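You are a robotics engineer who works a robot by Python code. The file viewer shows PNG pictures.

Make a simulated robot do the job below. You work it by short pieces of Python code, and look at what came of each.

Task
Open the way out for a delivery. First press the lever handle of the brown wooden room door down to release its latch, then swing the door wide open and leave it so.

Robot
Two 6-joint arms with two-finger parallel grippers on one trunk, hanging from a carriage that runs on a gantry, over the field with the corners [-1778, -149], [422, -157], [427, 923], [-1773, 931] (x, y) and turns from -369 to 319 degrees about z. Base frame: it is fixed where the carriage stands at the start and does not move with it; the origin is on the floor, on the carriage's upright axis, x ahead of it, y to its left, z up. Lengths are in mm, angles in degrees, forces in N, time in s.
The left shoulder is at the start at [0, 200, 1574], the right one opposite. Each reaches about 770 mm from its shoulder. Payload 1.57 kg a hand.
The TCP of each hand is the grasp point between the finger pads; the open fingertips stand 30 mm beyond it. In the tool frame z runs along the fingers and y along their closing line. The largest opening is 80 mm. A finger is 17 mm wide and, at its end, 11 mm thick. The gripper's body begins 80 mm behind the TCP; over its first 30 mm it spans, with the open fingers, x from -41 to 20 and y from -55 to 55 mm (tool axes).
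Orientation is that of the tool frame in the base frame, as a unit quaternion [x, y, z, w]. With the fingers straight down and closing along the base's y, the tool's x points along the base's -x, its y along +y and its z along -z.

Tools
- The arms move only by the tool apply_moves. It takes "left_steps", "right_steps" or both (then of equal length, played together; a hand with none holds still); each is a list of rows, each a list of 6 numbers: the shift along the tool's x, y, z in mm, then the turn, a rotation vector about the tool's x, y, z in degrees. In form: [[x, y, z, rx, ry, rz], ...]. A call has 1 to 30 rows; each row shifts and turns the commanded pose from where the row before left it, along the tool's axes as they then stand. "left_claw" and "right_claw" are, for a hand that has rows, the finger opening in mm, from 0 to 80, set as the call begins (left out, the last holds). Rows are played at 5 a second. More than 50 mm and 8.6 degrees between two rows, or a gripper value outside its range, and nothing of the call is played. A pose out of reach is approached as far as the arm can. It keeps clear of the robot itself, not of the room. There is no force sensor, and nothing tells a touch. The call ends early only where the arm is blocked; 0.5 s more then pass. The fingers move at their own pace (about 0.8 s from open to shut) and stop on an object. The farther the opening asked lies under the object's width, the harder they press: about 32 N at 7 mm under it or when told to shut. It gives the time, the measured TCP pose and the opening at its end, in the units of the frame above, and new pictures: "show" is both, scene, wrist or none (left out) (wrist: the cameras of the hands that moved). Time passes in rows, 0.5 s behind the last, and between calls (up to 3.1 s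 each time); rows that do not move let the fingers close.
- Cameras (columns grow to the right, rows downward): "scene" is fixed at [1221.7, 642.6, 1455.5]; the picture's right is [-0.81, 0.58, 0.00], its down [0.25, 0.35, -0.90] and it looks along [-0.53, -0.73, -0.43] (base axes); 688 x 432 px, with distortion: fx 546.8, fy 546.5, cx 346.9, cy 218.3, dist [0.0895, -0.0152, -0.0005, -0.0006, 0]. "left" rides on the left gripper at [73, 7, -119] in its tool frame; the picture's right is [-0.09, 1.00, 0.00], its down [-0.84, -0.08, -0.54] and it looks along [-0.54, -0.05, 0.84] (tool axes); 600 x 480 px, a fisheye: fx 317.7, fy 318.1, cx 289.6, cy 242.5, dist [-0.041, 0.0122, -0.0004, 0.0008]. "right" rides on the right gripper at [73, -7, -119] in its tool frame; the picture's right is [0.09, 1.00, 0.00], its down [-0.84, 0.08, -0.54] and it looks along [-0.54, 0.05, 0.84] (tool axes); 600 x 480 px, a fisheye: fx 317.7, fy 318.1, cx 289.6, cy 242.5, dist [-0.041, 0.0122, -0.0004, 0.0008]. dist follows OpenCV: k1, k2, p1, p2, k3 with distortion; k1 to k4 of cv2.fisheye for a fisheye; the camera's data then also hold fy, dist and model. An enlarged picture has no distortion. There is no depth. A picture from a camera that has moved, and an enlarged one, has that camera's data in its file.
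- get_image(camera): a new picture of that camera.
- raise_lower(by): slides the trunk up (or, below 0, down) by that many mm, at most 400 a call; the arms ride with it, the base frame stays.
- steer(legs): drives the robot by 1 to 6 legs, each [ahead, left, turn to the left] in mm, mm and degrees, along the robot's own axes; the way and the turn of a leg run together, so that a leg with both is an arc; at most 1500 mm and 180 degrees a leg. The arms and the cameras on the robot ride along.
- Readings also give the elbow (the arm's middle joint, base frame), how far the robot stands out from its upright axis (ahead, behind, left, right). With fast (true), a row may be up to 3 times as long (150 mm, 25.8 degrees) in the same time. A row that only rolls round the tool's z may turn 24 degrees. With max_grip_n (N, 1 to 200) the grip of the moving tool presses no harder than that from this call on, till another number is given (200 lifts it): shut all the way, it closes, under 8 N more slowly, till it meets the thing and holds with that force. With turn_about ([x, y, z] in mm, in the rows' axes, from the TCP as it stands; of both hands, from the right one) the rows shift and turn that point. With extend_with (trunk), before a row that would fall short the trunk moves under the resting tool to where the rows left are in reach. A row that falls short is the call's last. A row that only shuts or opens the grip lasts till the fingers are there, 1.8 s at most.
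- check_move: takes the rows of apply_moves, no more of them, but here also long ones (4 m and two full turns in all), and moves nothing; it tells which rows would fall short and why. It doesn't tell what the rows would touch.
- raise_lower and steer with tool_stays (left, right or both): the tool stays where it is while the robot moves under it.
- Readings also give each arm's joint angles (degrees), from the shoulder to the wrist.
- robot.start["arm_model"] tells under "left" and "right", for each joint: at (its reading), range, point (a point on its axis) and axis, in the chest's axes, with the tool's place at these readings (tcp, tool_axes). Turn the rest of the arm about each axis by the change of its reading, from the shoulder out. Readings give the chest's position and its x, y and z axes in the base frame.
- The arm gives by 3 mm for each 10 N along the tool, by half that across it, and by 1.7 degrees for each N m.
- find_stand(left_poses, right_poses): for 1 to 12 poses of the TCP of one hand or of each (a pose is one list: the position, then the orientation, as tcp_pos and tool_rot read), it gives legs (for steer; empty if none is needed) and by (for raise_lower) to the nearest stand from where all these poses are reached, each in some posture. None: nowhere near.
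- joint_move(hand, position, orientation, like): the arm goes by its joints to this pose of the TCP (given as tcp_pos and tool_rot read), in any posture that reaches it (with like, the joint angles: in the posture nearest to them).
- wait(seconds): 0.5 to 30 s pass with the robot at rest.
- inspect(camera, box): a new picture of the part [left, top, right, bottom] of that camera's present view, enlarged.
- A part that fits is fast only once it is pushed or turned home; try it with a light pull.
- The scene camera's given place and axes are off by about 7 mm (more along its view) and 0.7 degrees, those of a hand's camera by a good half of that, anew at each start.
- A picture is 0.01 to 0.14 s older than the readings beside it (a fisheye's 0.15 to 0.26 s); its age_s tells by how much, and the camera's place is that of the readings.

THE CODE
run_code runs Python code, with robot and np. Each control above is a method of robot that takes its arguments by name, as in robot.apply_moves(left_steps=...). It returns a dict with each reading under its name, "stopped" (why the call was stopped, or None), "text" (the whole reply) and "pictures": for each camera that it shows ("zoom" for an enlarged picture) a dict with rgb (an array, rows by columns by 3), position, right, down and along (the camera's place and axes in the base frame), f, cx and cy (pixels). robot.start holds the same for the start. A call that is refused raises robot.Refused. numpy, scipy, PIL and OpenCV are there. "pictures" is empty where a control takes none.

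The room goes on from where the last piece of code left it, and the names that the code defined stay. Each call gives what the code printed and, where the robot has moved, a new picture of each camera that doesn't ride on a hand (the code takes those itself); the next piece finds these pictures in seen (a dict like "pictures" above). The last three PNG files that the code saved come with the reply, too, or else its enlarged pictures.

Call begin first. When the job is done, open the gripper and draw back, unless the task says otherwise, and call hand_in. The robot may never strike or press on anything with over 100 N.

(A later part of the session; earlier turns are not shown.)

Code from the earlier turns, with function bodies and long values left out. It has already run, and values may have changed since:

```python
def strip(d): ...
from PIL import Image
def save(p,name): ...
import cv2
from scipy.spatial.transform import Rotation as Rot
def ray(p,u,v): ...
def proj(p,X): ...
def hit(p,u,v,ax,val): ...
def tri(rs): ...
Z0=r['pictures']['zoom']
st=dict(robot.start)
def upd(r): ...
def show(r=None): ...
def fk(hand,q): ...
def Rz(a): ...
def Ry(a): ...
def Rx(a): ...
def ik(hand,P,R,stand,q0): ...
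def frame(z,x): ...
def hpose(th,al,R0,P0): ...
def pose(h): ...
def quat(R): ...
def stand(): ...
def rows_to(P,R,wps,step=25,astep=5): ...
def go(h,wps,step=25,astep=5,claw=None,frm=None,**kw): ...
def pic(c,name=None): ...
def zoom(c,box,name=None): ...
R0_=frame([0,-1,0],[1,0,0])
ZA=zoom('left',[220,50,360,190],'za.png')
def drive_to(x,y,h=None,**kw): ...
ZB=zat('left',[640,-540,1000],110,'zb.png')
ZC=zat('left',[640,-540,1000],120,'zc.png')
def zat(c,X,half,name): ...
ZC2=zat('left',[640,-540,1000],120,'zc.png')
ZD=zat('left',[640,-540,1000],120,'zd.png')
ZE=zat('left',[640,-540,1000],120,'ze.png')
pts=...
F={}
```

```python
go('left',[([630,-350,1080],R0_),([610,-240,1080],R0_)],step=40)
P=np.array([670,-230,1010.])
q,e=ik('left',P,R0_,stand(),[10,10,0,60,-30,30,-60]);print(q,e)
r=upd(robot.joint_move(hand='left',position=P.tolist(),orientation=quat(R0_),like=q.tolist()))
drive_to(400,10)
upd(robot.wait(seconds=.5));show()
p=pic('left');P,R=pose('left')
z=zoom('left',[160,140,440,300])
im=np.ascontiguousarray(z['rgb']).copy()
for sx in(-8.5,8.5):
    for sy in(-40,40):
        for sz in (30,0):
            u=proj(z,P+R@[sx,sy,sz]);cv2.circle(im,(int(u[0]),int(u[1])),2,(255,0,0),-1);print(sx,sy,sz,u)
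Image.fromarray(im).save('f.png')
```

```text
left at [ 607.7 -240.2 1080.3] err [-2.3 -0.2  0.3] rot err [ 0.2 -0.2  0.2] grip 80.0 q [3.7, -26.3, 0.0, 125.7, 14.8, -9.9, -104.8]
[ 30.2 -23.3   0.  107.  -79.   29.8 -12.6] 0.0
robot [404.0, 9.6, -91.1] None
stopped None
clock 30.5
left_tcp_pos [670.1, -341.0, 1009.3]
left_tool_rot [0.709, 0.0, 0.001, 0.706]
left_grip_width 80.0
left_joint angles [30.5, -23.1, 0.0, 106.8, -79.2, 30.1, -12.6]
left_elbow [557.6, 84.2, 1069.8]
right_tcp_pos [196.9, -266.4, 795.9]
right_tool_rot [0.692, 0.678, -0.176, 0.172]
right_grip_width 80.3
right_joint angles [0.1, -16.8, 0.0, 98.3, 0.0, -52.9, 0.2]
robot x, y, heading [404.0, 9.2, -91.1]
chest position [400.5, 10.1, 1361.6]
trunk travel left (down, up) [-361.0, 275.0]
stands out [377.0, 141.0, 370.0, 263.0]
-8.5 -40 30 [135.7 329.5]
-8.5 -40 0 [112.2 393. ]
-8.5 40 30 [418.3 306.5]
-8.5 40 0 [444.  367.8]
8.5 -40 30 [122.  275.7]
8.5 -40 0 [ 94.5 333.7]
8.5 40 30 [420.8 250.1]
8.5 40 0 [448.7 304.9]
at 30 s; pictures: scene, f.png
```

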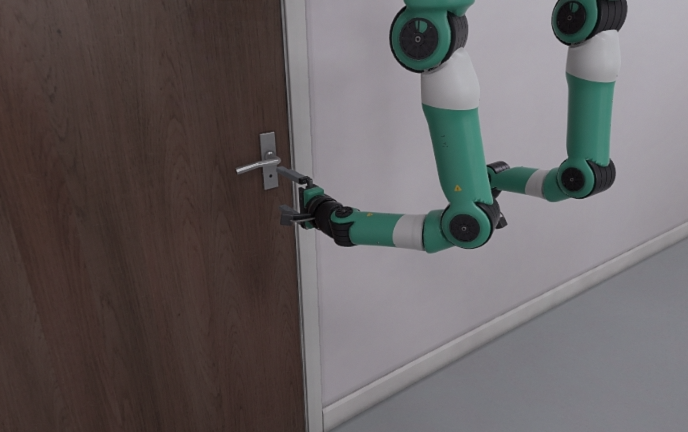

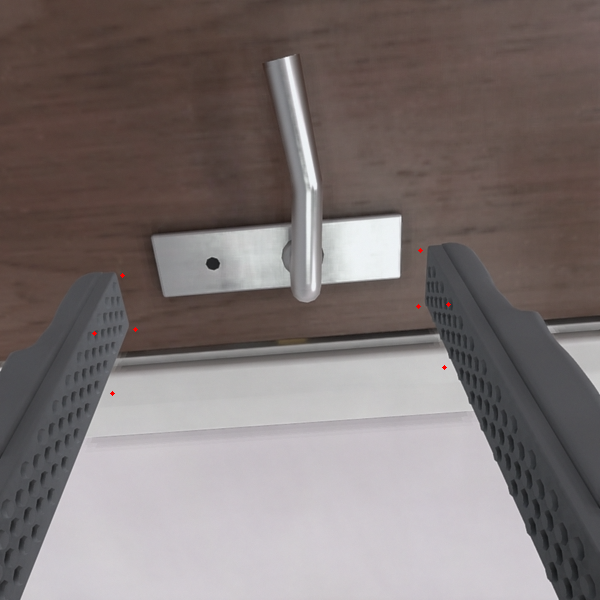

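```python
ZF=z
for k,v in pts.items():
    rs=[ray(p,*uv) for p,uv in zip([ZC2,ZD,ZE],v[1:4]) if uv]
    F[k]=tri(rs)[0]
obs={'tip':(281,58),'bend':(305,185),'elbow':(307,287),'key':(213,263),'TL':(401,214),'TR':(400,277),'BL':(151,235),'BR':(163,296)}
for k in obs: print(k,F[k],proj(ZF,F[k]),obs[k],hit(ZF,*obs[k],1,F[k][1])-F[k])
go('left',[([720,-420,975],R0_)])
ZG=zat('left',[640,-540,1010],130,'zg.png')
RG=Ry(7)@R0_
go('left',[([680,-440,1020],RG)])
ZH=zat('left',[640,-540,1010],130,'zh.png')
```

```text
tip [ 709.2 -513.4 1016. ] [281.1  60.2] (281, 58) [0.9 0.  0. ]
bend [ 654.  -505.6 1023.2] [306.3 188.4] (305, 185) [ 1.7  0.  -0.5]
elbow [ 595.1 -513.8 1019.2] [305.2 291.2] (307, 287) [2.5 0.  1.1]
key [ 593.5 -560.6  964.3] [212.7 265.6] (213, 263) [1.7 0.  0.4]
TL [ 613.4 -562.7 1078.9] [401.5 216.7] (401, 214) [ 1.7  0.  -0.3]
TR [ 572.9 -561.9 1078.9] [400.3 279.4] (400, 277) [ 1.7  0.  -0.2]
BL [ 614.2 -562.5  930.3] [151.5 237.6] (151, 235) [1.7 0.  0. ]
BR [ 573.2 -560.7  930.5] [164.6 299.4] (163, 296) [ 2.4  0.  -0.5]
left at [ 720.8 -420.   974.6] err [ 0.8  0.  -0.4] rot err [-0.3 -0.2 -0.2] grip 80.0 q [31.7, -3.8, 0.0, 81.4, -69.8, 33.2, -23.6]
left at [ 681.9 -440.9 1020.2] err [ 1.9 -0.9  0.2] rot err [-0.  -0.3 -0.1] grip 80.0 q [21.0, -5.9, 0.0, 95.4, -88.5, 20.2, 5.2]
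at 35 s; pictures: scene, zg.png, zh.png
```

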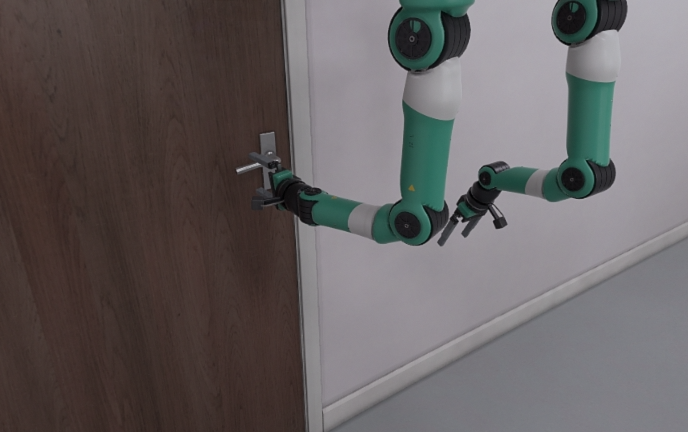

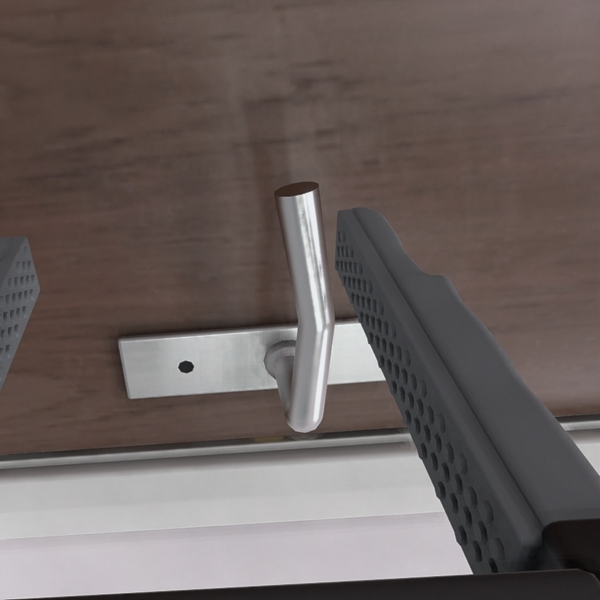

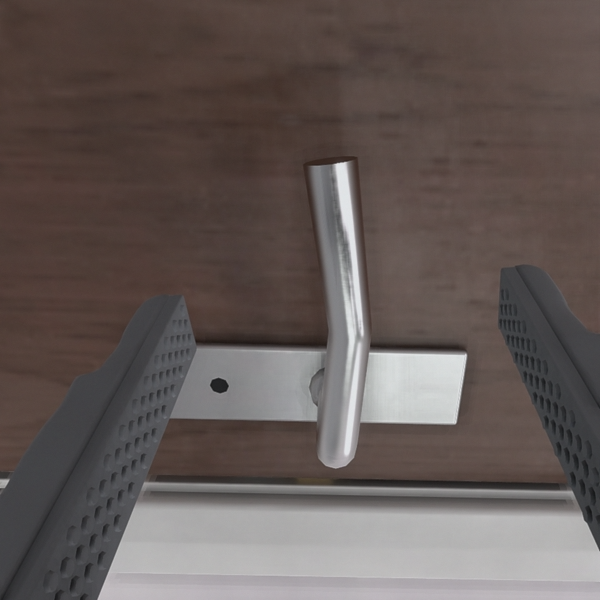

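```python
obsG={'tip':(297,189),'bend':(316,324),'elbow':(304,416),'key':(186,367),'BL':(118,339),'BR':(128,399)}
obsH={'tip':(331,161),'bend':(349,340),'elbow':(336,450),'key':(220,386),'TL':(467,350),'TR':(456,425)}
G={}
for k in obs:
    rs=[ray(ZF,*obs[k])]+[ray(z,*o[k]) for z,o in((ZG,obsG),(ZH,obsH)) if k in o]
    G[k],e=tri(rs);print(k,G[k],e,F[k],proj(ZG,F[k]),obsG.get(k),proj(ZH,F[k]),obsH.get(k))
```

```text
tip [ 710.6 -506.7 1016.3] [0.4, 0.3, 0.6] [ 709.2 -513.4 1016. ] [293.9 185.8] (297, 189) [328.6 159.4] (331, 161)
bend [ 658.5 -494.8 1022.7] [0.7, 0.8, 1.4] [ 654.  -505.6 1023.2] [313.4 319.3] (316, 324) [347.1 332.6] (349, 340)
elbow [ 602.1 -505.  1020.2] [0.1, 0.4, 0.5] [ 595.1 -513.8 1019.2] [298.6 413.5] (304, 416) [332.8 450.4] (336, 450)
key [ 598.4 -552.8  966.4] [0.5, 0.8, 1.0] [ 593.5 -560.6  964.3] [183.7 364.4] (186, 367) [217.2 385.9] (220, 386)
TL [ 615.7 -561.1 1078.5] [0.2, 0.2] [ 613.4 -562.7 1078.9] [398.5 315.4] None [466.1 352.8] (467, 350)
TR [ 578.5 -554.  1077.3] [0.1, 0.1] [ 572.9 -561.9 1078.9] [391.5 376.8] None [455.3 424.5] (456, 425)
BL [ 620.  -551.5  933.1] [0.1, 0.1] [ 614.2 -562.5  930.3] [116.4 336.4] (118, 339) [138.4 344. ] None
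BR [ 581.2 -549.6  932.8] [0.1, 0.1] [ 573.2 -560.7  930.5] [127.6 397. ] (128, 399) [151. 419.] None
at 35 s; pictures: none, as the robot has not moved
```

```python
PG=np.array([683,-510,1019.5])
go('left',[(PG,RG)],step=15,claw=60)
upd(robot.wait(seconds=.5))
pic('left','g0.png')
r=upd(robot.apply_moves(left_steps=[[0]*6]*6,left_claw=0,max_grip_n=32))
upd(robot.wait(seconds=.5))
print(pose('left')[0],st['left_grip_width'])
pic('left','g1.png');zs=zoom('scene',[200,110,330,230],'s.png')
```

```text
left at [ 679.6 -510.5 1019.3] err [-3.4 -0.5 -0.2] rot err [ 0.3  0.2 -0.1] grip 60.0 q [16.3, 6.8, 0.0, 81.0, -83.0, 15.6, -0.1]
[ 681.  -509.  1020.3] 15.8
at 39 s; pictures: scene, g0.png, g1.png, s.png
```

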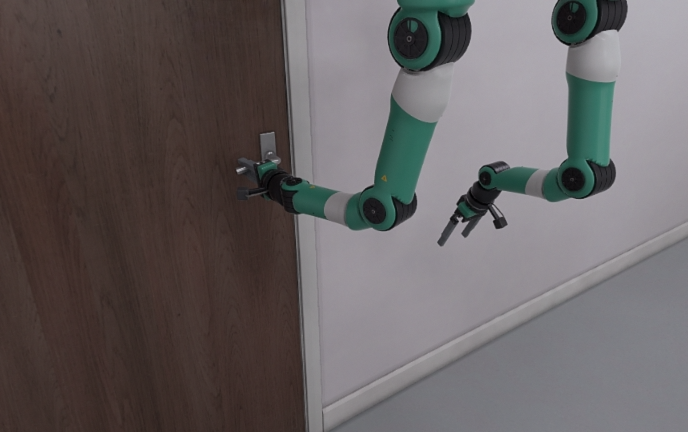

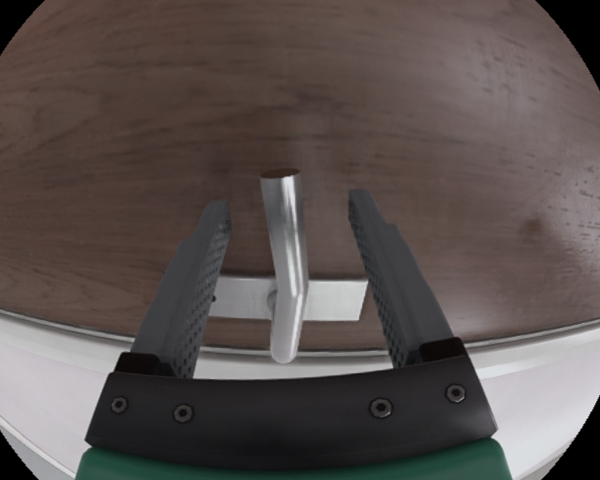

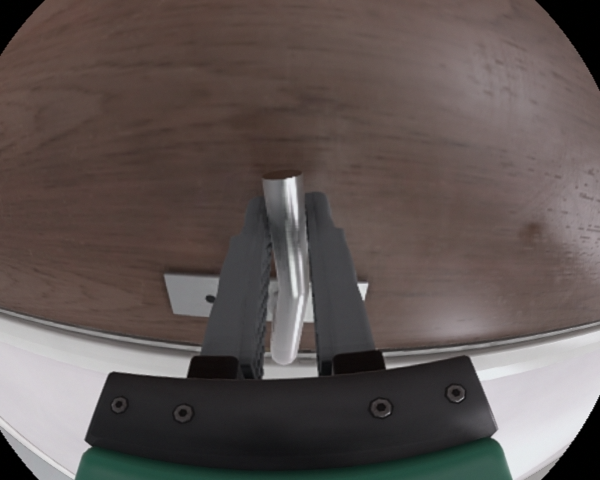

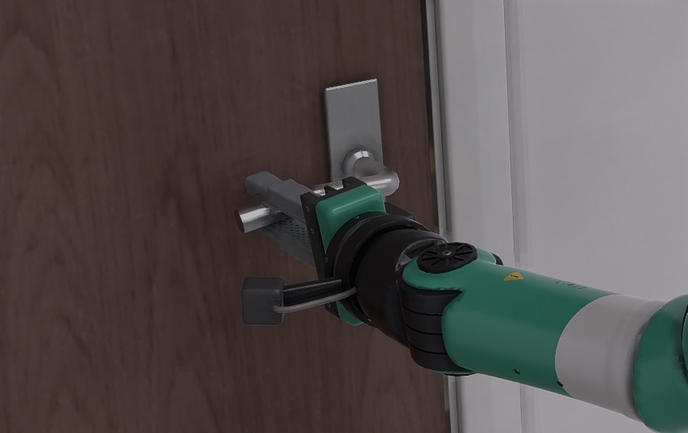

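```python
PV=np.array([597,-510,1020.])
P0,R0g=pose('left')
H=np.array([1310,-555,0.])
cur=[0,0]
def hp(th,al): return hpose(th,al,R0g,P0)
def step_to(th,al,n=2,tol=None,**kw):
    wps=[hp(cur[0]+(th-cur[0])*i/n,cur[1]+(al-cur[1])*i/n) for i in range(1,n+1)]
    rows=rows_to(*hp(*cur),wps,45,8)
    r=upd(robot.apply_moves(left_steps=rows,**kw))
    cur[:]=[th,al]
    upd(robot.wait(seconds=.5))
    P,R=pose('left');Pc,Rc=hp(th,al)
    e=Rc.T@(P-Pc)
    print(th,al,'P',P,'err tool',e,'rot',np.degrees(Rot.from_matrix(Rc.T@R).as_rotvec()),'grip',st['left_grip_width'],r['stopped'],st['left_joint angles'])
    return e,r
for al in (5,10,15,20):
    e,r=step_to(0,al)
    if np.linalg.norm(e)>6 or r['stopped']: break
pic('left','g1.png');zs=zoom('scene',[200,110,330,230],'s.png')
```

```text
0 5 P [ 680.9 -509.9 1012.6] err tool [ 0.3 -0.3  0.9] rot [-0.4 -0.3  0.2] grip 15.8 None [16.2, 7.0, 0.0, 78.7, -74.8, 15.6, -3.4]
0 10 P [ 681.3 -508.1 1006.5] err tool [ 1.2  1.2 -0.9] rot [-0.5 -0.1  0.8] grip 15.8 None [16.1, 7.2, 0.0, 76.8, -69.1, 16.0, -4.6]
0 15 P [ 678.7 -509.7  999.6] err tool [0.  1.2 0.7] rot [-0.3 -0.2  0.8] grip 15.8 None [15.7, 7.6, 0.0, 74.4, -62.2, 16.4, -6.9]
0 20 P [ 677.1 -510.   992.6] err tool [0.4 1.4 1. ] rot [-0.3 -0.2  1.1] grip 15.8 None [15.5, 7.8, 0.0, 72.5, -57.5, 17.2, -7.1]
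at 45 s; pictures: scene, g1.png, s.png
```

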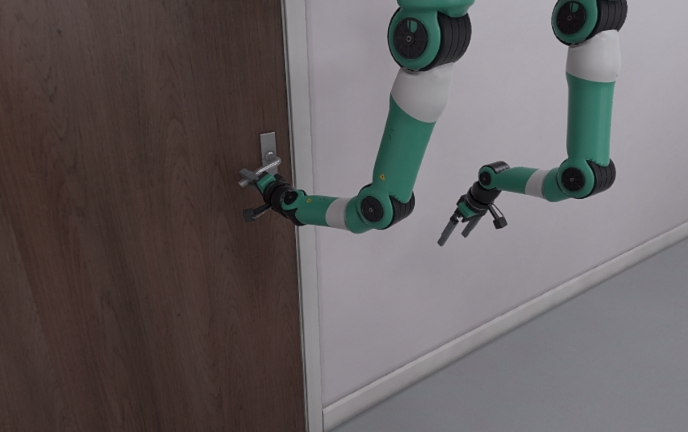

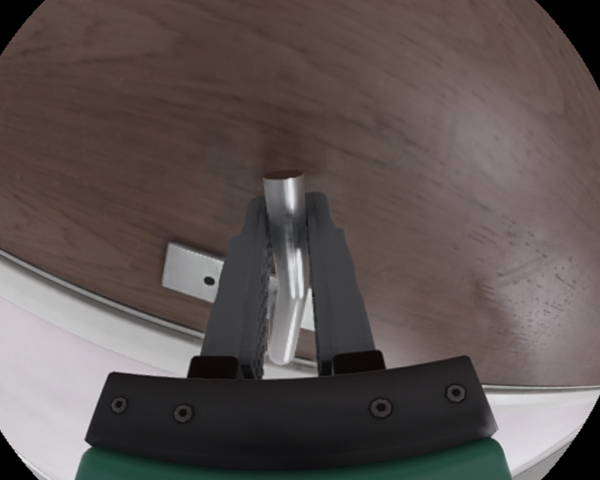

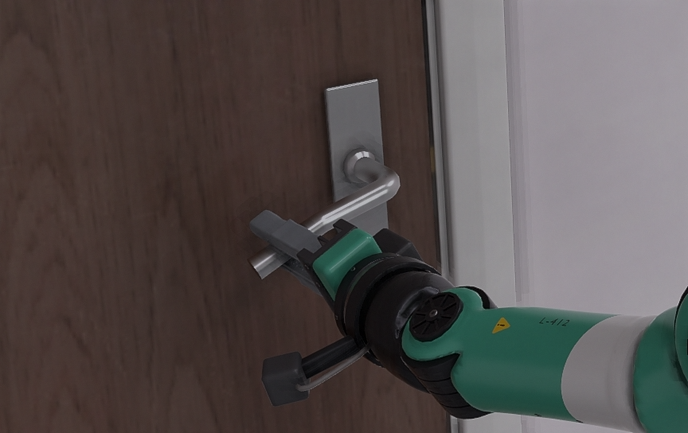

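```python
for al in range(23,48,3):
    e,r=step_to(0,al,n=1)
    if abs(e[1])>3.4 or np.linalg.norm(e)>6 or r['stopped'] or st['left_grip_width']>17: break
pic('left','g1.png');zs=zoom('scene',[200,110,330,230],'s.png');zoom('scene',[270,135,310,175],'s2.png');
```

```text
0 23 P [ 673.7 -508.9  988. ] err tool [-0.9  0.1 -0.1] rot [-0.1 -0.1  0.8] grip 15.8 None [15.0, 8.2, 0.0, 71.0, -53.5, 17.3, -7.9]
0 26 P [ 673.4 -509.6  983.5] err tool [0.6 0.5 0.6] rot [-0.1 -0.4  1. ] grip 15.8 None [15.0, 8.4, 0.0, 69.6, -51.1, 18.3, -7.7]
0 29 P [ 672.8 -509.4  979.4] err tool [1.8 1.2 0.4] rot [ 0.  -0.3  1.1] grip 15.8 None [14.6, 8.7, 0.0, 68.2, -47.8, 18.6, -8.1]
0 32 P [ 671.  -510.2  974.9] err tool [2.5 1.  1.2] rot [ 0.  -0.3  0.7] grip 15.8 None [14.2, 8.9, 0.0, 66.8, -44.3, 19.2, -8.5]
0 35 P [ 666.9 -508.6  971.8] err tool [ 0.9  0.4 -0.4] rot [-0.1 -0.2  1.2] grip 15.8 None [14.0, 8.8, 0.0, 66.2, -42.8, 19.5, -7.5]
0 38 P [ 665.3 -508.3  968.4] err tool [ 1.4  1.3 -0.7] rot [-0.2 -0.5  1.1] grip 15.8 None [13.4, 9.3, 0.0, 64.1, -37.9, 20.6, -9.3]
0 41 P [ 661.8 -509.3  965.5] err tool [0.5 1.2 0.3] rot [-0.3 -0.1  1.4] grip 15.8 None [12.8, 9.5, 0.0, 63.4, -36.0, 20.5, -8.6]
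0 44 P [ 660.6 -508.2  962.7] err tool [ 1.2  2.8 -0.8] rot [-0.2 -0.1  1.8] grip 16.0 None [12.3, 9.6, 0.0, 62.6, -33.7, 20.7, -8.2]
0 47 P [ 660.5 -509.6  963.7] err tool [-0.6  7.7  0.5] rot [-0.6 -0.7  1.8] grip 16.9 None [12.0, 10.0, 0.0, 61.2, -30.6, 22.0, -8.1]
at 57 s; pictures: scene, g1.png, s.png, s2.png
```

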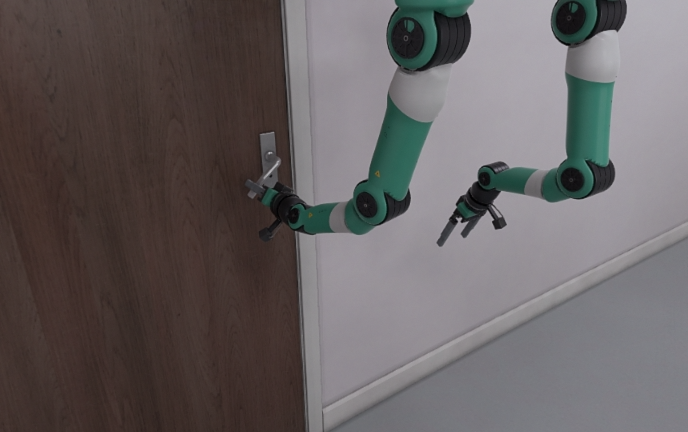

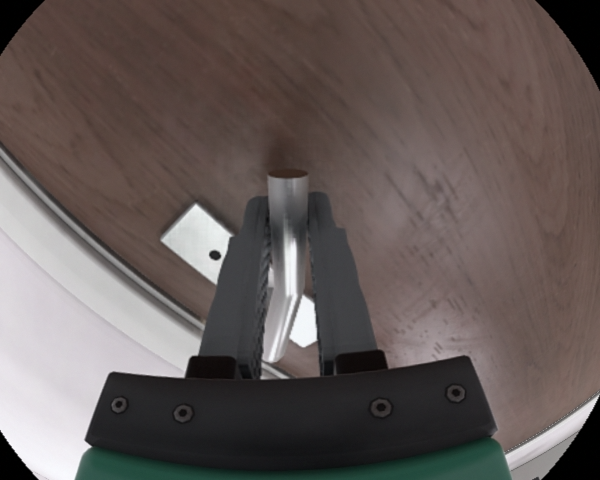

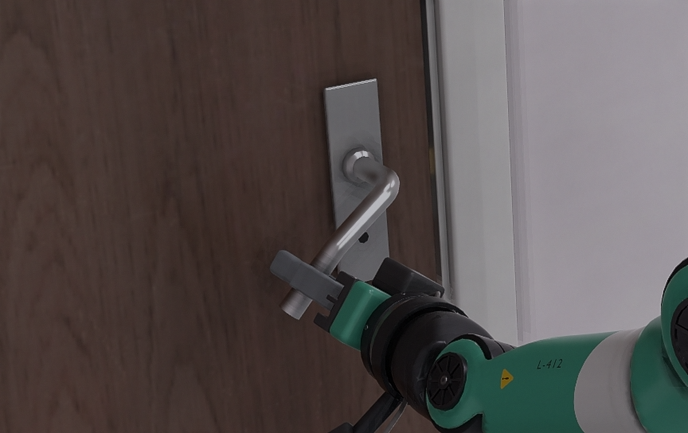

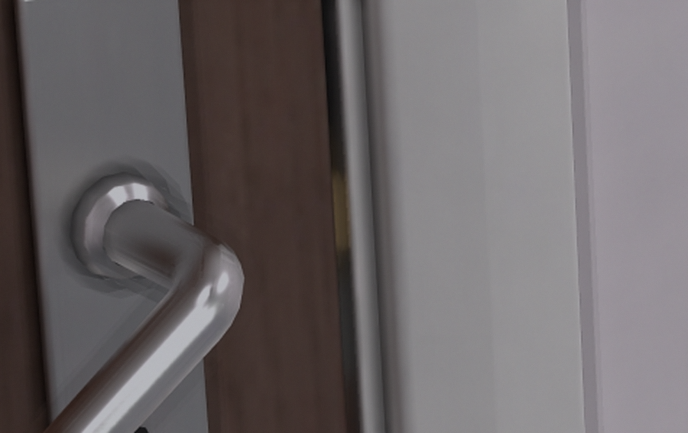

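```python
step_to(0,43,n=1)
for th in (0.6,1.2,2,3.5,5):
    e,r=step_to(th,43,n=2)
    if np.linalg.norm(e)>5.5 or r['stopped']: break
pic('left','g1.png');zs=zoom('scene',[200,110,360,250],'s.png')
```

```text
0 43 P [ 660.5 -509.1  964.1] err tool [0.3 2.2 0.1] rot [-0.3 -0.2  1.1] grip 15.9 None [12.4, 9.7, 0.0, 62.5, -33.7, 20.9, -8.5]
0.6 43 P [ 661.  -502.4  964.2] err tool [0.2 2.2 0.2] rot [-0.2 -0.4  1.3] grip 15.9 None [13.3, 8.2, 0.0, 64.4, -37.7, 21.5, -5.0]
1.2 43 P [ 661.4 -495.5  963.4] err tool [0.7 1.6 0.1] rot [-0.3 -0.1  1.3] grip 15.9 None [14.1, 7.0, 0.0, 66.2, -42.2, 21.7, -0.5]
2 43 P [ 661.8 -487.8  963. ] err tool [0.7 1.  1.5] rot [-0.2 -0.3  1.4] grip 15.9 None [15.4, 5.4, 0.0, 68.1, -46.5, 23.0, 3.4]
3.5 43 P [ 665.7 -471.1  963.1] err tool [1.8 2.5 1.6] rot [-0.3 -0.3  1.3] grip 15.9 None [17.9, 2.6, 0.0, 71.7, -54.6, 25.4, 11.1]
5 43 P [ 667.5 -455.2  963.3] err tool [1.3 2.3 2.6] rot [-0.1 -0.3  1.3] grip 15.9 None [20.8, 0.1, 0.0, 74.7, -61.1, 28.9, 17.1]
at 64 s; pictures: scene, g1.png, s.png
```

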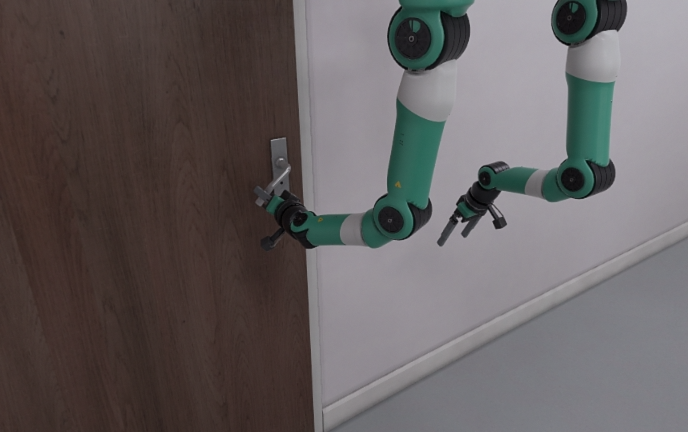

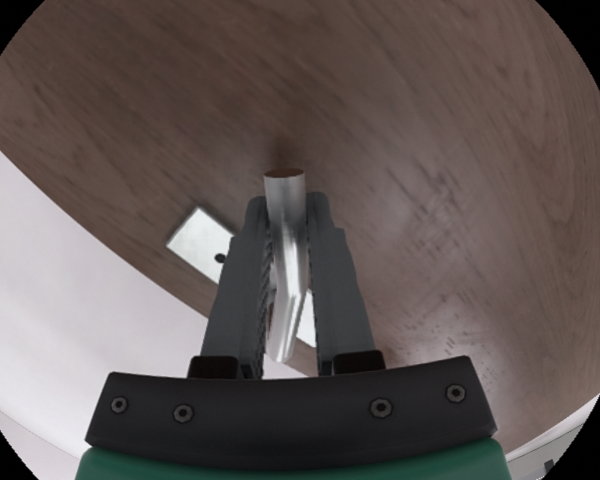

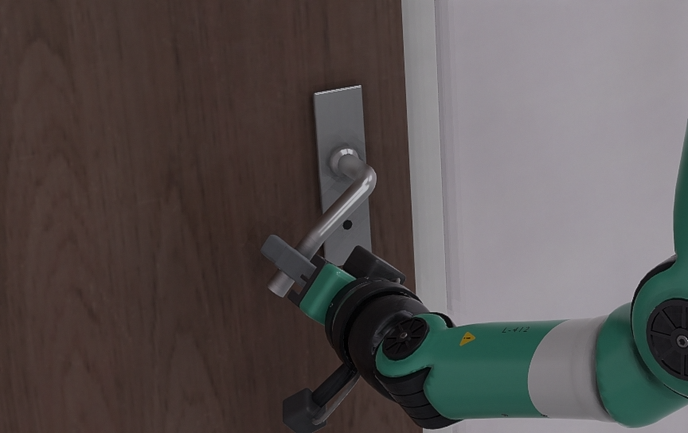

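```python
for th,al,n in [(8,43,4),(8,22,5),(8,0,5),(12,0,5),(16,0,5)]:
    e,r=step_to(th,al,n=n)
    if np.linalg.norm(e)>6 or r['stopped']: break
pic('left','g1.png');pic('right','r1.png');show()
```

```text
8 43 P [ 674.7 -420.7  963.2] err tool [2.  2.9 1.4] rot [ 0.3 -0.3  1.4] grip 15.9 None [28.2, -4.3, 0.0, 79.8, -71.5, 37.8, 26.0]
8 22 P [ 690.4 -422.5  990.3] err tool [1.9 2.8 1. ] rot [ 0.1 -0.3  1.1] grip 15.9 None [31.2, -4.5, 0.0, 86.8, -81.3, 38.8, 17.2]
8 0 P [ 694.3 -422.8 1019.5] err tool [ 1.  -0.7  0.8] rot [-0.1 -0.2 -0.3] grip 15.9 None [31.9, -5.0, 0.0, 94.5, -89.9, 38.8, 7.6]
12 0 P [ 706.8 -379.7 1019.8] err tool [ 2.6 -0.2 -0. ] rot [-0.2 -0.1  0. ] grip 15.9 None [43.1, -8.1, 0.0, 97.4, -89.8, 54.0, 7.1]
16 0 P [ 720.7 -338.  1019.8] err tool [ 2.8 -0.1 -0.1] rot [-0.  -0.3  0.2] grip 15.9 None [55.6, -8.6, 0.0, 98.0, -90.1, 70.5, 7.1]
stopped None
clock 73.7
left_tcp_pos [720.7, -338.0, 1019.8]
left_tool_rot [0.707, -0.052, -0.143, 0.69]
left_grip_width 15.9
left_joint angles [55.6, -8.6, 0.0, 98.0, -90.1, 70.5, 7.1]
left_elbow [587.6, 12.3, 1060.1]
right_tcp_pos [196.7, -266.8, 796.7]
right_tool_rot [0.692, 0.678, -0.176, 0.172]
right_grip_width 80.3
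right_joint angles [0.1, -16.8, 0.0, 98.3, 0.0, -52.9, 0.2]
robot x, y, heading [404.0, 9.2, -91.1]
chest position [402.2, 10.3, 1360.7]
trunk travel left (down, up) [-361.0, 275.0]
stands out [375.0, 107.0, 454.0, 263.0]
at 74 s; pictures: scene, g1.png, r1.png
```

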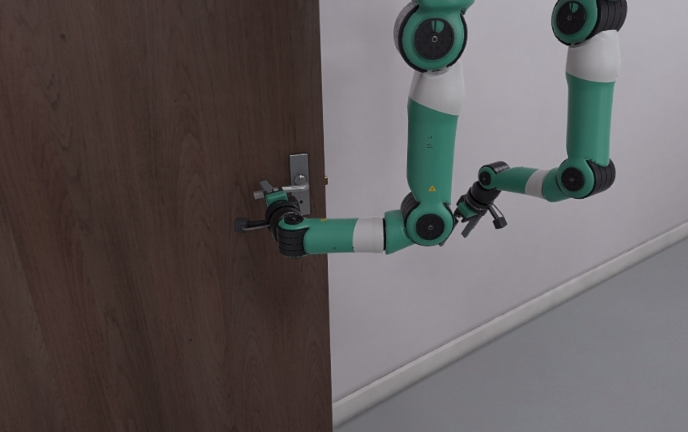

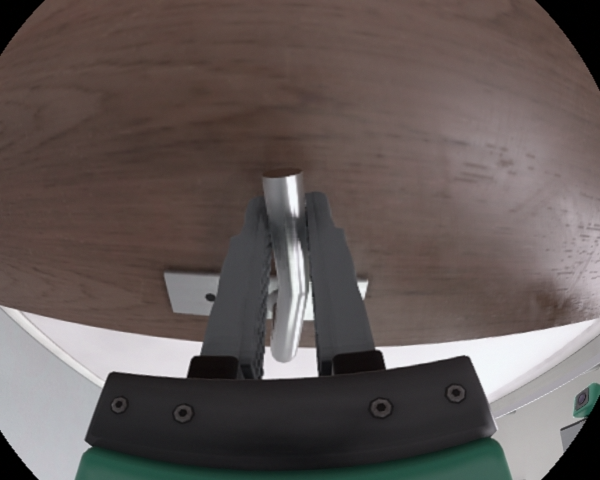

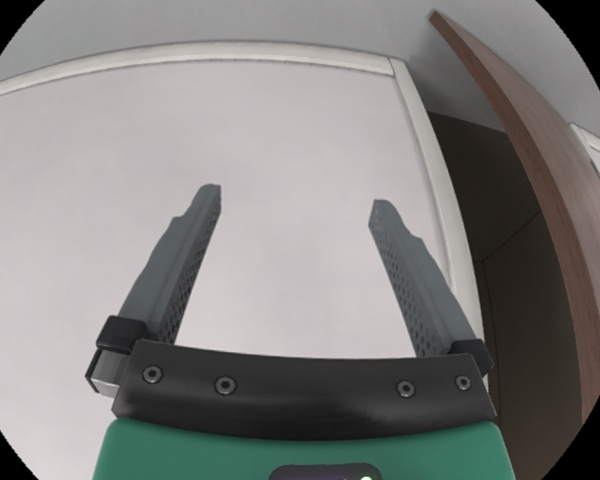

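```python
Pb,Rb=pose('left')
drive_to(414,110,tool_stays='left')
upd(robot.wait(seconds=.5));P,R=pose('left');print(P-Pb,np.degrees(Rot.from_matrix(R@Rb.T).as_rotvec()),st['left_grip_width'])
pic('left','g1.png')
if np.linalg.norm(P-Pb)<8:
    r=upd(robot.raise_lower(by=-70,tool_stays='left'));print(r['stopped'])
    upd(robot.wait(seconds=.5));P,R=pose('left');print(P-Pb,np.degrees(Rot.from_matrix(R@Rb.T).as_rotvec()),st['left_grip_width'])
    pic('left','g2.png')
show()
```

```text
robot [412.6, 111.3, -90.8] None
[ 1.2  0.5 -0.2] [0.3 0.  0.4] 15.9
None
[ 1.3  0.8 -0.1] [0.6 0.2 0.4] 15.8
stopped None
clock 79.2
left_tcp_pos [722.0, -337.2, 1019.7]
left_tool_rot [0.711, -0.048, -0.142, 0.687]
left_grip_width 15.8
left_joint angles [37.5, 3.2, 0.0, 102.3, -102.7, 54.1, 27.9]
left_elbow [641.5, 69.4, 992.0]
right_tcp_pos [206.6, -166.5, 725.6]
right_tool_rot [0.692, 0.679, -0.176, 0.174]
right_grip_width 80.3
right_joint angles [0.2, -16.6, 0.0, 97.7, 0.1, -52.4, 0.1]
robot x, y, heading [412.7, 111.4, -90.8]
chest position [411.7, 112.4, 1293.5]
trunk travel left (down, up) [-291.0, 345.0]
stands out [476.0, 106.0, 444.0, 263.0]
at 79 s; pictures: scene, g1.png, g2.png
```

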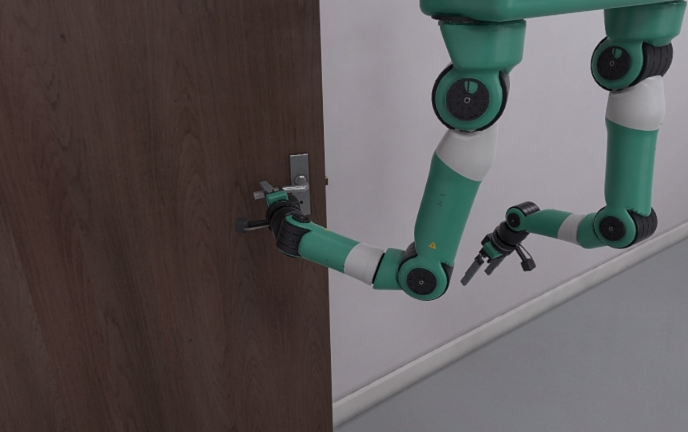

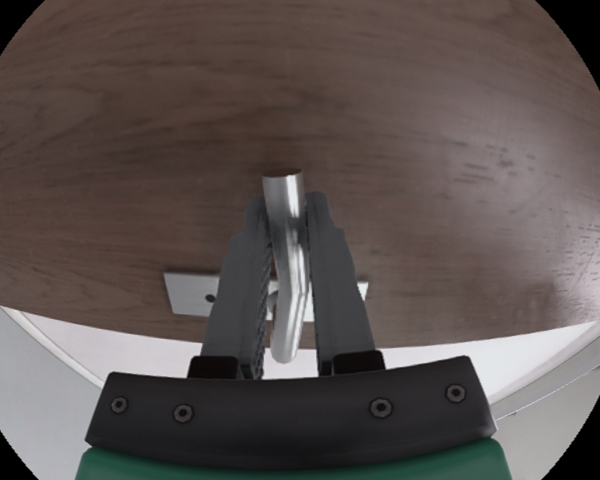

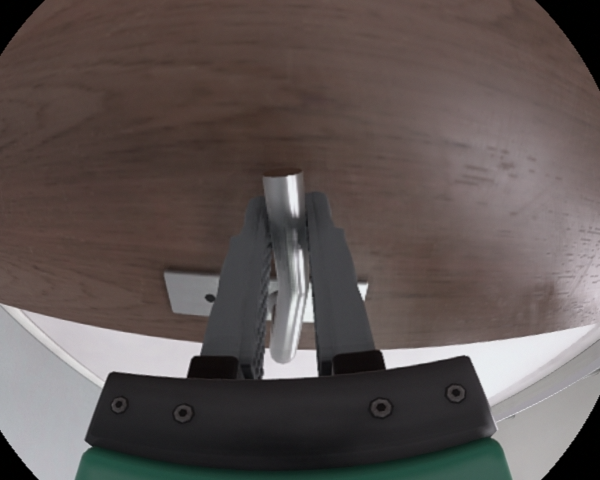

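```python
H=np.array([1310,-567,0.])
def rebase():
    global P0,R0g
    P,R=pose('left');th=cur[0]
    P0=H+Rz(th)@(P-H);R0g=Rz(th)@R;print('rebased',P0)
rebase()
for y in (112,200,260,320):
    q=st['left_joint angles']
    for th in (26,34,40,45):
        q,e=ik('left',*hp(th,0),(412,y,-90.8,1293),q);print(y,th,q,e)
for th in (21,26):
    e,r=step_to(th,0,n=6)
    if np.linalg.norm(e)>6 or r['stopped']: break
pic('left','g1.png');
```

```text
rebased [ 681.4 -508.2 1019.7]
112 26 [ 61.3   4.8   0.  100.4 -91.9  86.5  23.1] 0.0
112 34 [ 76.   14.7   0.   87.  -87.  108.5  19.8] 0.0
112 40 [ 82.7  21.5   0.   76.3 -86.6 115.   16.2] 26.4
112 45 [ 86.9  26.5   0.   68.  -87.8 115.   12.7] 64.3
200 26 [ 48.5  14.7   0.   86.9 -94.4  73.8  20.2] 0.0
200 34 [ 63.   21.2   0.   77.  -90.1  95.8  16. ] 0.0
200 40 [ 71.2  31.5   0.   59.6 -90.6 110.    8.6] 0.0
200 45 [  76.2   59.2    0.     2.  -106.4  115.   -25. ] 1.9
260 26 [ 42.   23.6   0.   73.2 -93.9  67.   15.6] 0.0
260 34 [ 55.5  28.3   0.   65.2 -91.   88.4  11.4] 0.0
260 40 [ 63.9  38.5   0.   46.5 -92.  102.6   2.5] 0.0
260 45 [  69.7   54.8    0.    14.4 -100.   109.4  -15.2] 9.9
320 26 [ 36.8  35.3   0.   52.6 -89.9  61.5   5.9] 0.0
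320 34 [ 49.3  38.8   0.   45.9 -90.2  82.    2.7] 0.0
320 40 [ 57.5  54.2   0.   14.4 -93.2  94.8 -13.8] 3.4
320 45 [ 63.6  56.    0.   14.4 -97.6 100.8 -13.1] 24.5
21 0 P [ 744.1 -286.7 1019.8] err tool [-0.2  0.1 -0.1] rot [-0.5 -0.1 -0.1] grip 15.9 None [49.7, 2.2, 0.0, 102.9, -95.9, 70.3, 24.1]
26 0 P [ 770.9 -237.5 1020.6] err tool [-0.5  0.8 -1. ] rot [-0.6 -0.3  0.1] grip 15.9 None [61.4, 4.8, 0.0, 99.8, -91.2, 86.5, 22.6]
at 83 s; pictures: scene, g1.png
```

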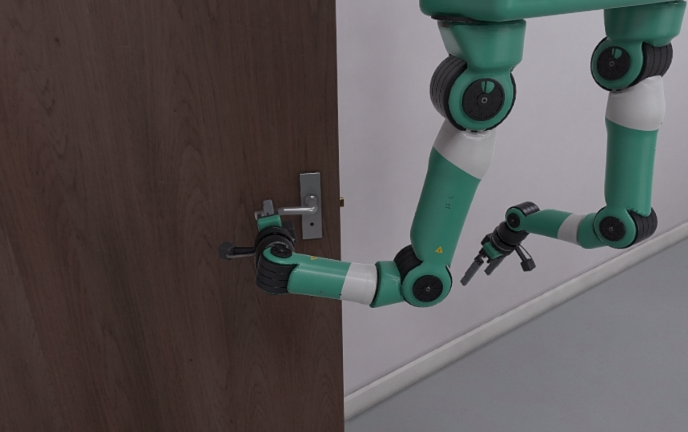

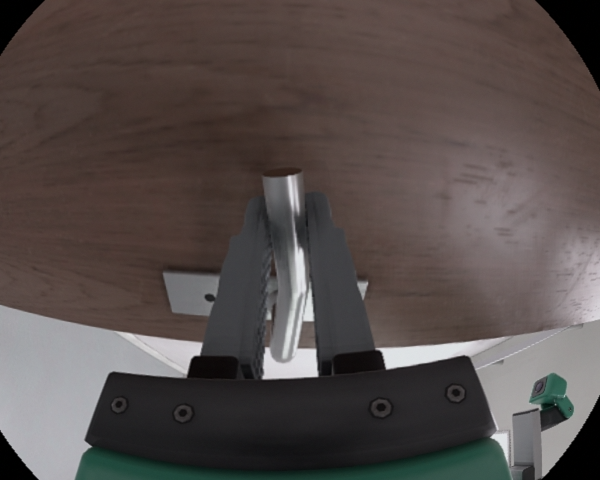

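```python
Pb,Rb=pose('left')
drive_to(414,250,tool_stays='left')
upd(robot.wait(seconds=.5));P,R=pose('left');print(P-Pb,np.degrees(Rot.from_matrix(R@Rb.T).as_rotvec()),st['left_grip_width'])
assert np.linalg.norm(P-Pb)<8
rebase()
for th in (31,36,40):
    e,r=step_to(th,0,n=6)
    if np.linalg.norm(e)>6 or r['stopped']: break
pic('left','g1.png');pic('right','r1.png');show()
```

```text
robot [412.2, 250.8, -90.9] None
[-1.8 -4.6 -1.4] [ 0.3 -0.1 -0. ] 15.9
rebased [ 681.4 -512.1 1019.2]
31 0 P [ 800.1 -195.8 1020.6] err tool [ 0.1  1.4 -0.7] rot [-0.1 -0.3 -0.2] grip 15.8 None [51.5, 24.1, 0.0, 72.0, -91.3, 81.8, 14.3]
36 0 P [ 834.2 -151.7 1020.8] err tool [-0.7  1.5 -1.4] rot [-0.5 -0.4 -0.2] grip 15.9 None [59.5, 29.6, 0.0, 62.4, -90.0, 94.8, 9.9]
40 0 P [ 862.3 -120.8 1019. ] err tool [-1.2 -0.4  0.9] rot [-0.5 -0.3 -0.4] grip 15.9 None [64.8, 36.8, 0.0, 49.0, -91.2, 103.9, 3.8]
stopped None
clock 94.0
left_tcp_pos [862.3, -120.8, 1019.0]
left_tool_rot [0.681, -0.194, -0.288, 0.645]
left_grip_width 15.9
left_joint angles [64.8, 36.8, 0.0, 49.0, -91.2, 103.9, 3.8]
left_elbow [798.4, 151.7, 1070.0]
right_tcp_pos [208.8, -30.7, 726.4]
right_tool_rot [0.692, 0.679, -0.176, 0.174]
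right_grip_width 80.3
right_joint angles [0.1, -16.7, 0.0, 97.7, 0.0, -52.4, 0.2]
robot x, y, heading [412.2, 250.9, -90.9]
chest position [413.3, 247.1, 1293.3]
trunk travel left (down, up) [-292.0, 344.0]
stands out [392.0, 106.0, 648.0, 263.0]
at 94 s; pictures: scene, g1.png, r1.png
```

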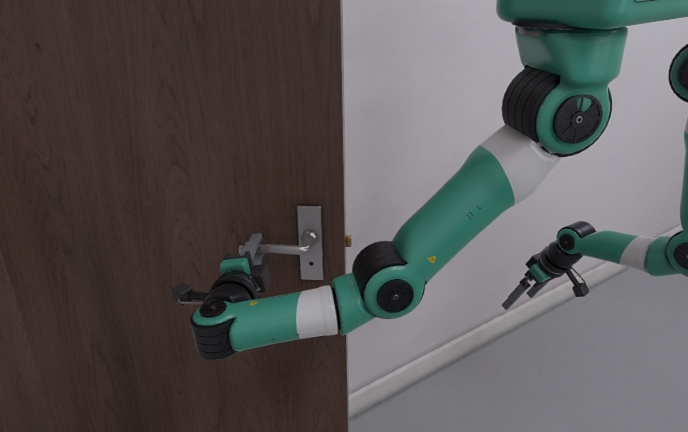

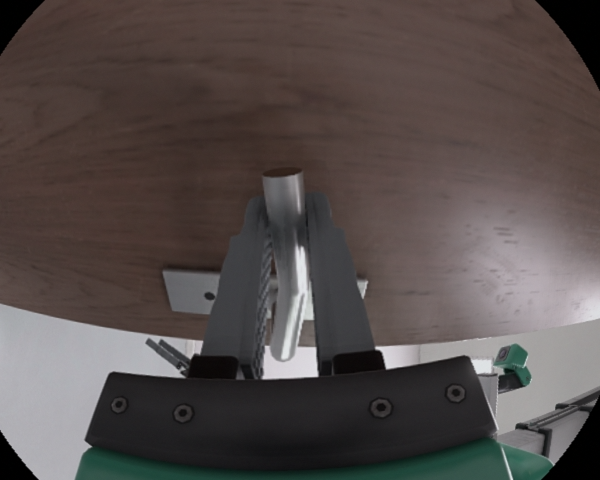

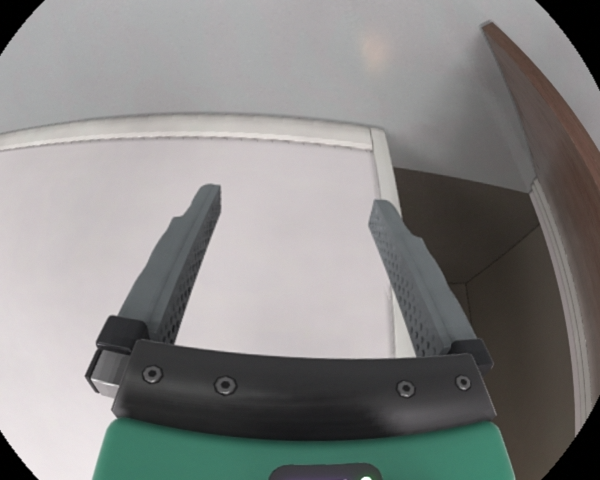

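```python
r=upd(robot.apply_moves(left_steps=[[0]*6]*5,left_claw=76))
upd(robot.wait(seconds=2))
pa=pic('left','g1.png')
upd(robot.wait(seconds=2))
pb=pic('left','g2.png')
print(np.abs(pa['rgb'].astype(float)-pb['rgb']).mean(),st['left_grip_width'],pose('left')[0])
```

```text
1.9965532407407407 76.1 [ 862.2 -120.6 1018.8]
at 100 s; pictures: scene, g1.png, g2.png
```

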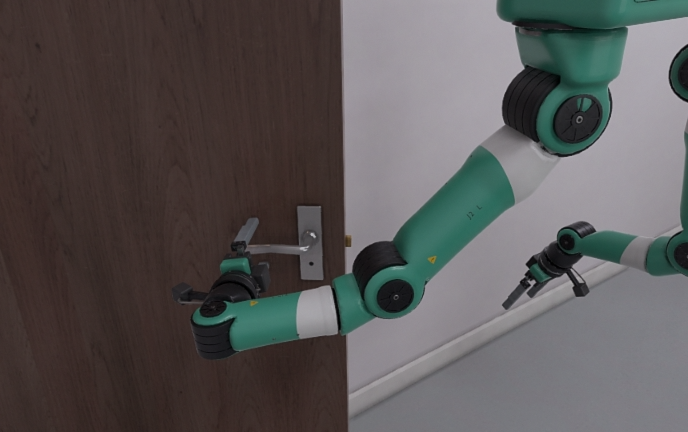

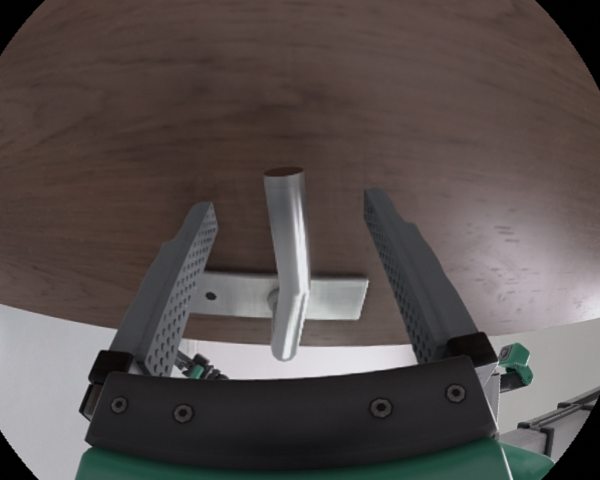

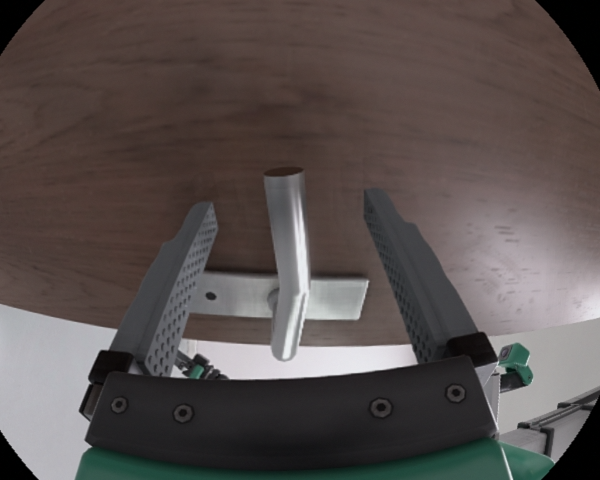

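```python
drive_to(412,500)
upd(robot.wait(seconds=.5));pic('left','g1.png')
drive_to(50,520)
x,y,h,zc=stand()
def in_chest(hand,q):
    x,y,h,zc=stand();p,R,_=fk(hand,q);return Rz(h)@p+[x,y,zc],Rz(h)@R
qt=[0,-17,0,98,0,-50,0]
P,R=in_chest('left',qt)
upd(robot.raise_lower(by=60))
P,R=in_chest('left',qt)
r=upd(robot.joint_move(hand='left',position=P.tolist(),orientation=quat(R),like=qt))
drive_to(0,300,0)
upd(robot.wait(seconds=.5));show();pic('left','g2.png');pic('right','r1.png');
```

```text
robot [412.3, 490.1, -90.9] None
robot [48.7, 522.5, -90.2] None
robot [156.7, 351.4, -0.3] None
stopped None
clock 115.5
left_tcp_pos [441.8, 547.7, 789.3]
left_tool_rot [-0.001, 0.964, -0.001, 0.267]
left_grip_width 76.1
left_joint angles [0.1, -17.3, 0.0, 98.1, -0.1, -49.8, 0.5]
left_elbow [96.8, 549.3, 1052.0]
right_tcp_pos [433.0, 149.5, 785.0]
right_tool_rot [0.006, 0.969, -0.001, 0.247]
right_grip_width 80.3
right_joint angles [0.1, -16.7, 0.0, 97.7, 0.0, -52.3, 0.2]
robot x, y, heading [156.8, 351.4, -0.3]
chest position [154.8, 350.7, 1353.0]
trunk travel left (down, up) [-352.0, 284.0]
stands out [308.0, 109.0, 263.0, 263.0]
at 115 s; pictures: scene, g1.png, g2.png, r1.png
```

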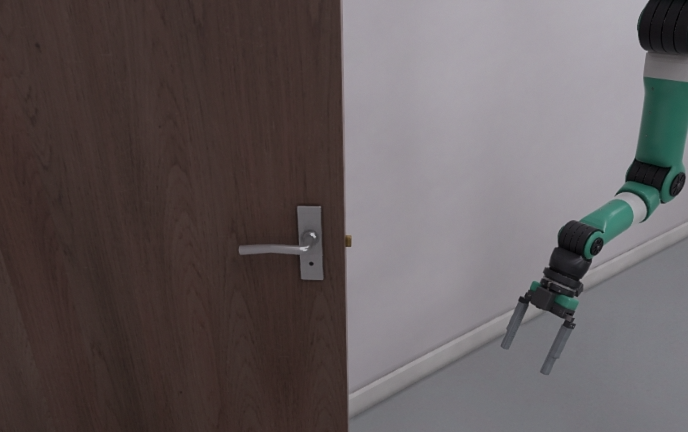

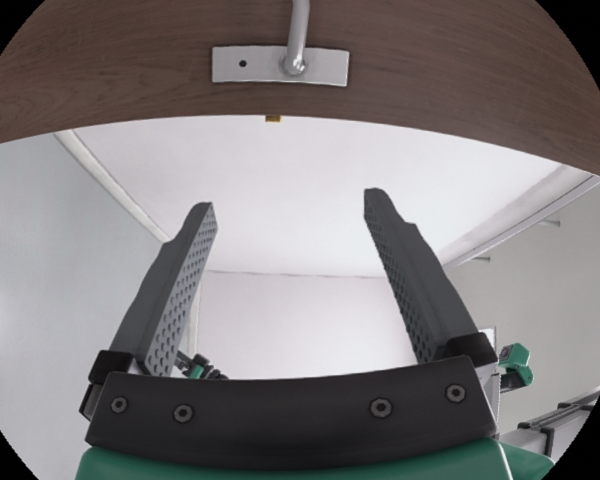

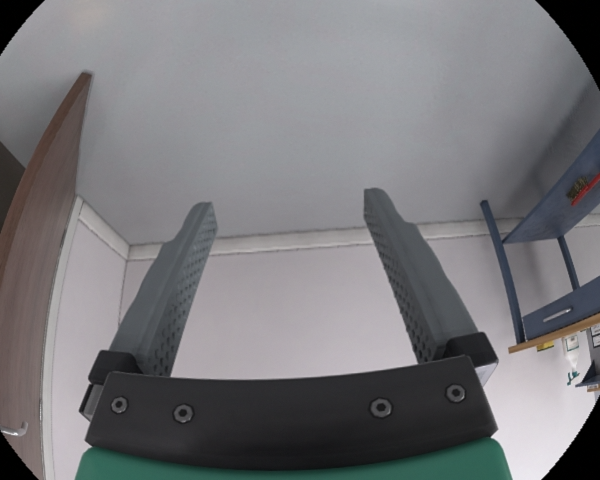

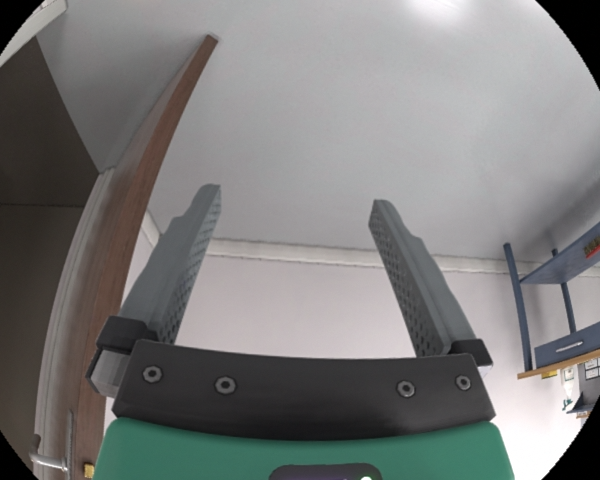

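```python
def dn(th):
    t=np.radians(th);return np.array([-np.cos(t),np.sin(t),0]),np.array([np.sin(t),np.cos(t),0])
def inner(th,r=628,off=-90,z=1019.5,yaw=-8):
    d,n=dn(th);return H+r*d+off*n+[0,0,z],Rz(yaw)@frame(n,-d)
q=[20,0,0,90,90,60,0]
for stn,ths in [((250,-110,0,1300),(40,50,60,65)),((400,-100,30,1300),(40,50,60,70,80)),((415,-50,60,1300),(50,60,70,80,90,95,100)),((415,50,75,1300),(60,70,80,90,95,100))]:
    for th in ths:
        q,e=ik('right',*inner(th),stn,q)
        pts_=[Rz(stn[2])@p+[stn[0],stn[1],stn[3]] for p in fk('right',q)[2]]
        print(stn,th,q,e,'elbow',pts_[3],'wrist',pts_[5])
```

```text
(250, -110, 0, 1300) 40 [ 11.8  20.2   0.   68.5  97.4 -55.  172. ] 23.8 elbow [ 382.8 -337.3 1027.2] wrist [ 612.2 -385.1  988.5]
(250, -110, 0, 1300) 50 [ -6.7  27.1   0.   61.6  97.7 -25.7 172. ] 9.0 elbow [ 416.7 -290.1 1045.7] wrist [ 649.4 -262.9 1007.2]
(250, -110, 0, 1300) 60 [-18.2  53.3   0.   17.3 164.  -17.6 105.1] 17.2 elbow [ 499.6 -227.3 1145.9] wrist [ 699.7 -161.3 1036.4]
(250, -110, 0, 1300) 65 [-19.9  57.2   0.   17.8 164.   -8.2 105.9] 63.0 elbow [ 506.4 -216.7 1164.2] wrist [ 712.  -142.3 1071.5]
(400, -100, 30, 1300) 40 [ 54.5 -33.3   0.  122.   97.4 -55.  172. ] 58.2 elbow [ 373.8 -215.3 1028.6] wrist [ 586.9 -312.6  989.8]
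(400, -100, 30, 1300) 50 [ 23.  -24.2   0.  116.8  98.5 -23.7 172. ] 23.6 elbow [ 406.7 -284.2 1010.1] wrist [ 641.3 -255.5  987.5]
(400, -100, 30, 1300) 60 [  0.2  -5.3   0.  109.1 150.1  15.9 118.9] 0.0 elbow [ 504.6 -270.1  995.4] wrist [ 709.5 -152.5 1019.5]
(400, -100, 30, 1300) 70 [ -6.9  18.2   0.   79.1 105.3  25.9 163.1] 0.0 elbow [ 600.7 -197.1 1022.7] wrist [ 790.6  -54.5 1019.5]
(400, -100, 30, 1300) 80 [ -6.3  44.    0.   43.2  99.   31.  172. ] 35.6 elbow [ 688.9 -134.2 1105.4] wrist [ 876.9    3.8 1060.9]
(415, -50, 60, 1300) 50 [ 94.3 -39.    0.  126.1  96.5 -55.  172. ] 58.0 elbow [ 452.1  -57.  1043.5] wrist [ 644.6 -188.5  998.6]
(415, -50, 60, 1300) 60 [ 57.9 -29.2   0.  121.3  98.3 -18.7 172. ] 18.7 elbow [ 469.2 -154.2 1019.4] wrist [ 705.2 -145.4  994.4]
(415, -50, 60, 1300) 70 [ 34.8  -8.6   0.  112.5 135.7  19.  132.7] 0.0 elbow [ 576.8 -155.   995.6] wrist [ 790.6  -54.5 1019.5]
(415, -50, 60, 1300) 80 [ 29.3  15.    0.   83.8 105.7  29.9 162. ] 0.0 elbow [ 683.2  -93.2 1016.2] wrist [ 887.5   27.9 1019.5]
(415, -50, 60, 1300) 90 [ 30.7  40.8   0.   47.9  98.6  34.7 172. ] 29.1 elbow [ 782.5  -40.4 1092.7] wrist [ 986.7   74.4 1054.1]
(415, -50, 60, 1300) 95 [ 33.1  51.    0.   33.9 100.3  32.7 172. ] 61.4 elbow [ 816.5  -33.8 1135.3] wrist [1022.6   70.9 1081.3]
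(415, -50, 60, 1300) 100 [ 35.8  57.2   0.   25.6 101.6  29.5 172. ] 101.6 elbow [ 836.6  -37.9 1164.3] wrist [1045.6   56.2 1102. ]
(415, 50, 75, 1300) 60 [107.  -26.5   0.  117.2  99.1 -42.8 172. ] 64.7 elbow [ 518.4   54.2 1014.1] wrist [718.1 -70.5 983.5]
(415, 50, 75, 1300) 70 [ 88.8 -15.6   0.  109.3  98.8 -24.6 172. ] 27.9 elbow [560.   10.1 999.3] wrist [789.9 -46.4 981.1]
(415, 50, 75, 1300) 80 [ 69.    2.1   0.  101.  162.7  13.7 106.8] 0.0 elbow [652.2   3.1 998.6] wrist [ 887.5   27.9 1019.5]
(415, 50, 75, 1300) 90 [ 61.5  26.2   0.   66.5  97.5  21.7 172. ] 1.0 elbow [ 767.1   36.7 1043.1] wrist [ 996.9   91.9 1020.9]
(415, 50, 75, 1300) 95 [ 61.1  39.3   0.   49.2  98.4  25.4 172. ] 22.5 elbow [ 819.2   50.9 1086.9] wrist [1046.4  107.4 1047.7]
(415, 50, 75, 1300) 100 [ 62.1  50.6   0.   33.7  99.9  25.4 172. ] 55.0 elbow [ 856.7   55.2 1133.8] wrist [1081.6  106.6 1077.5]
at 115 s; pictures: none, as the robot has not moved
```

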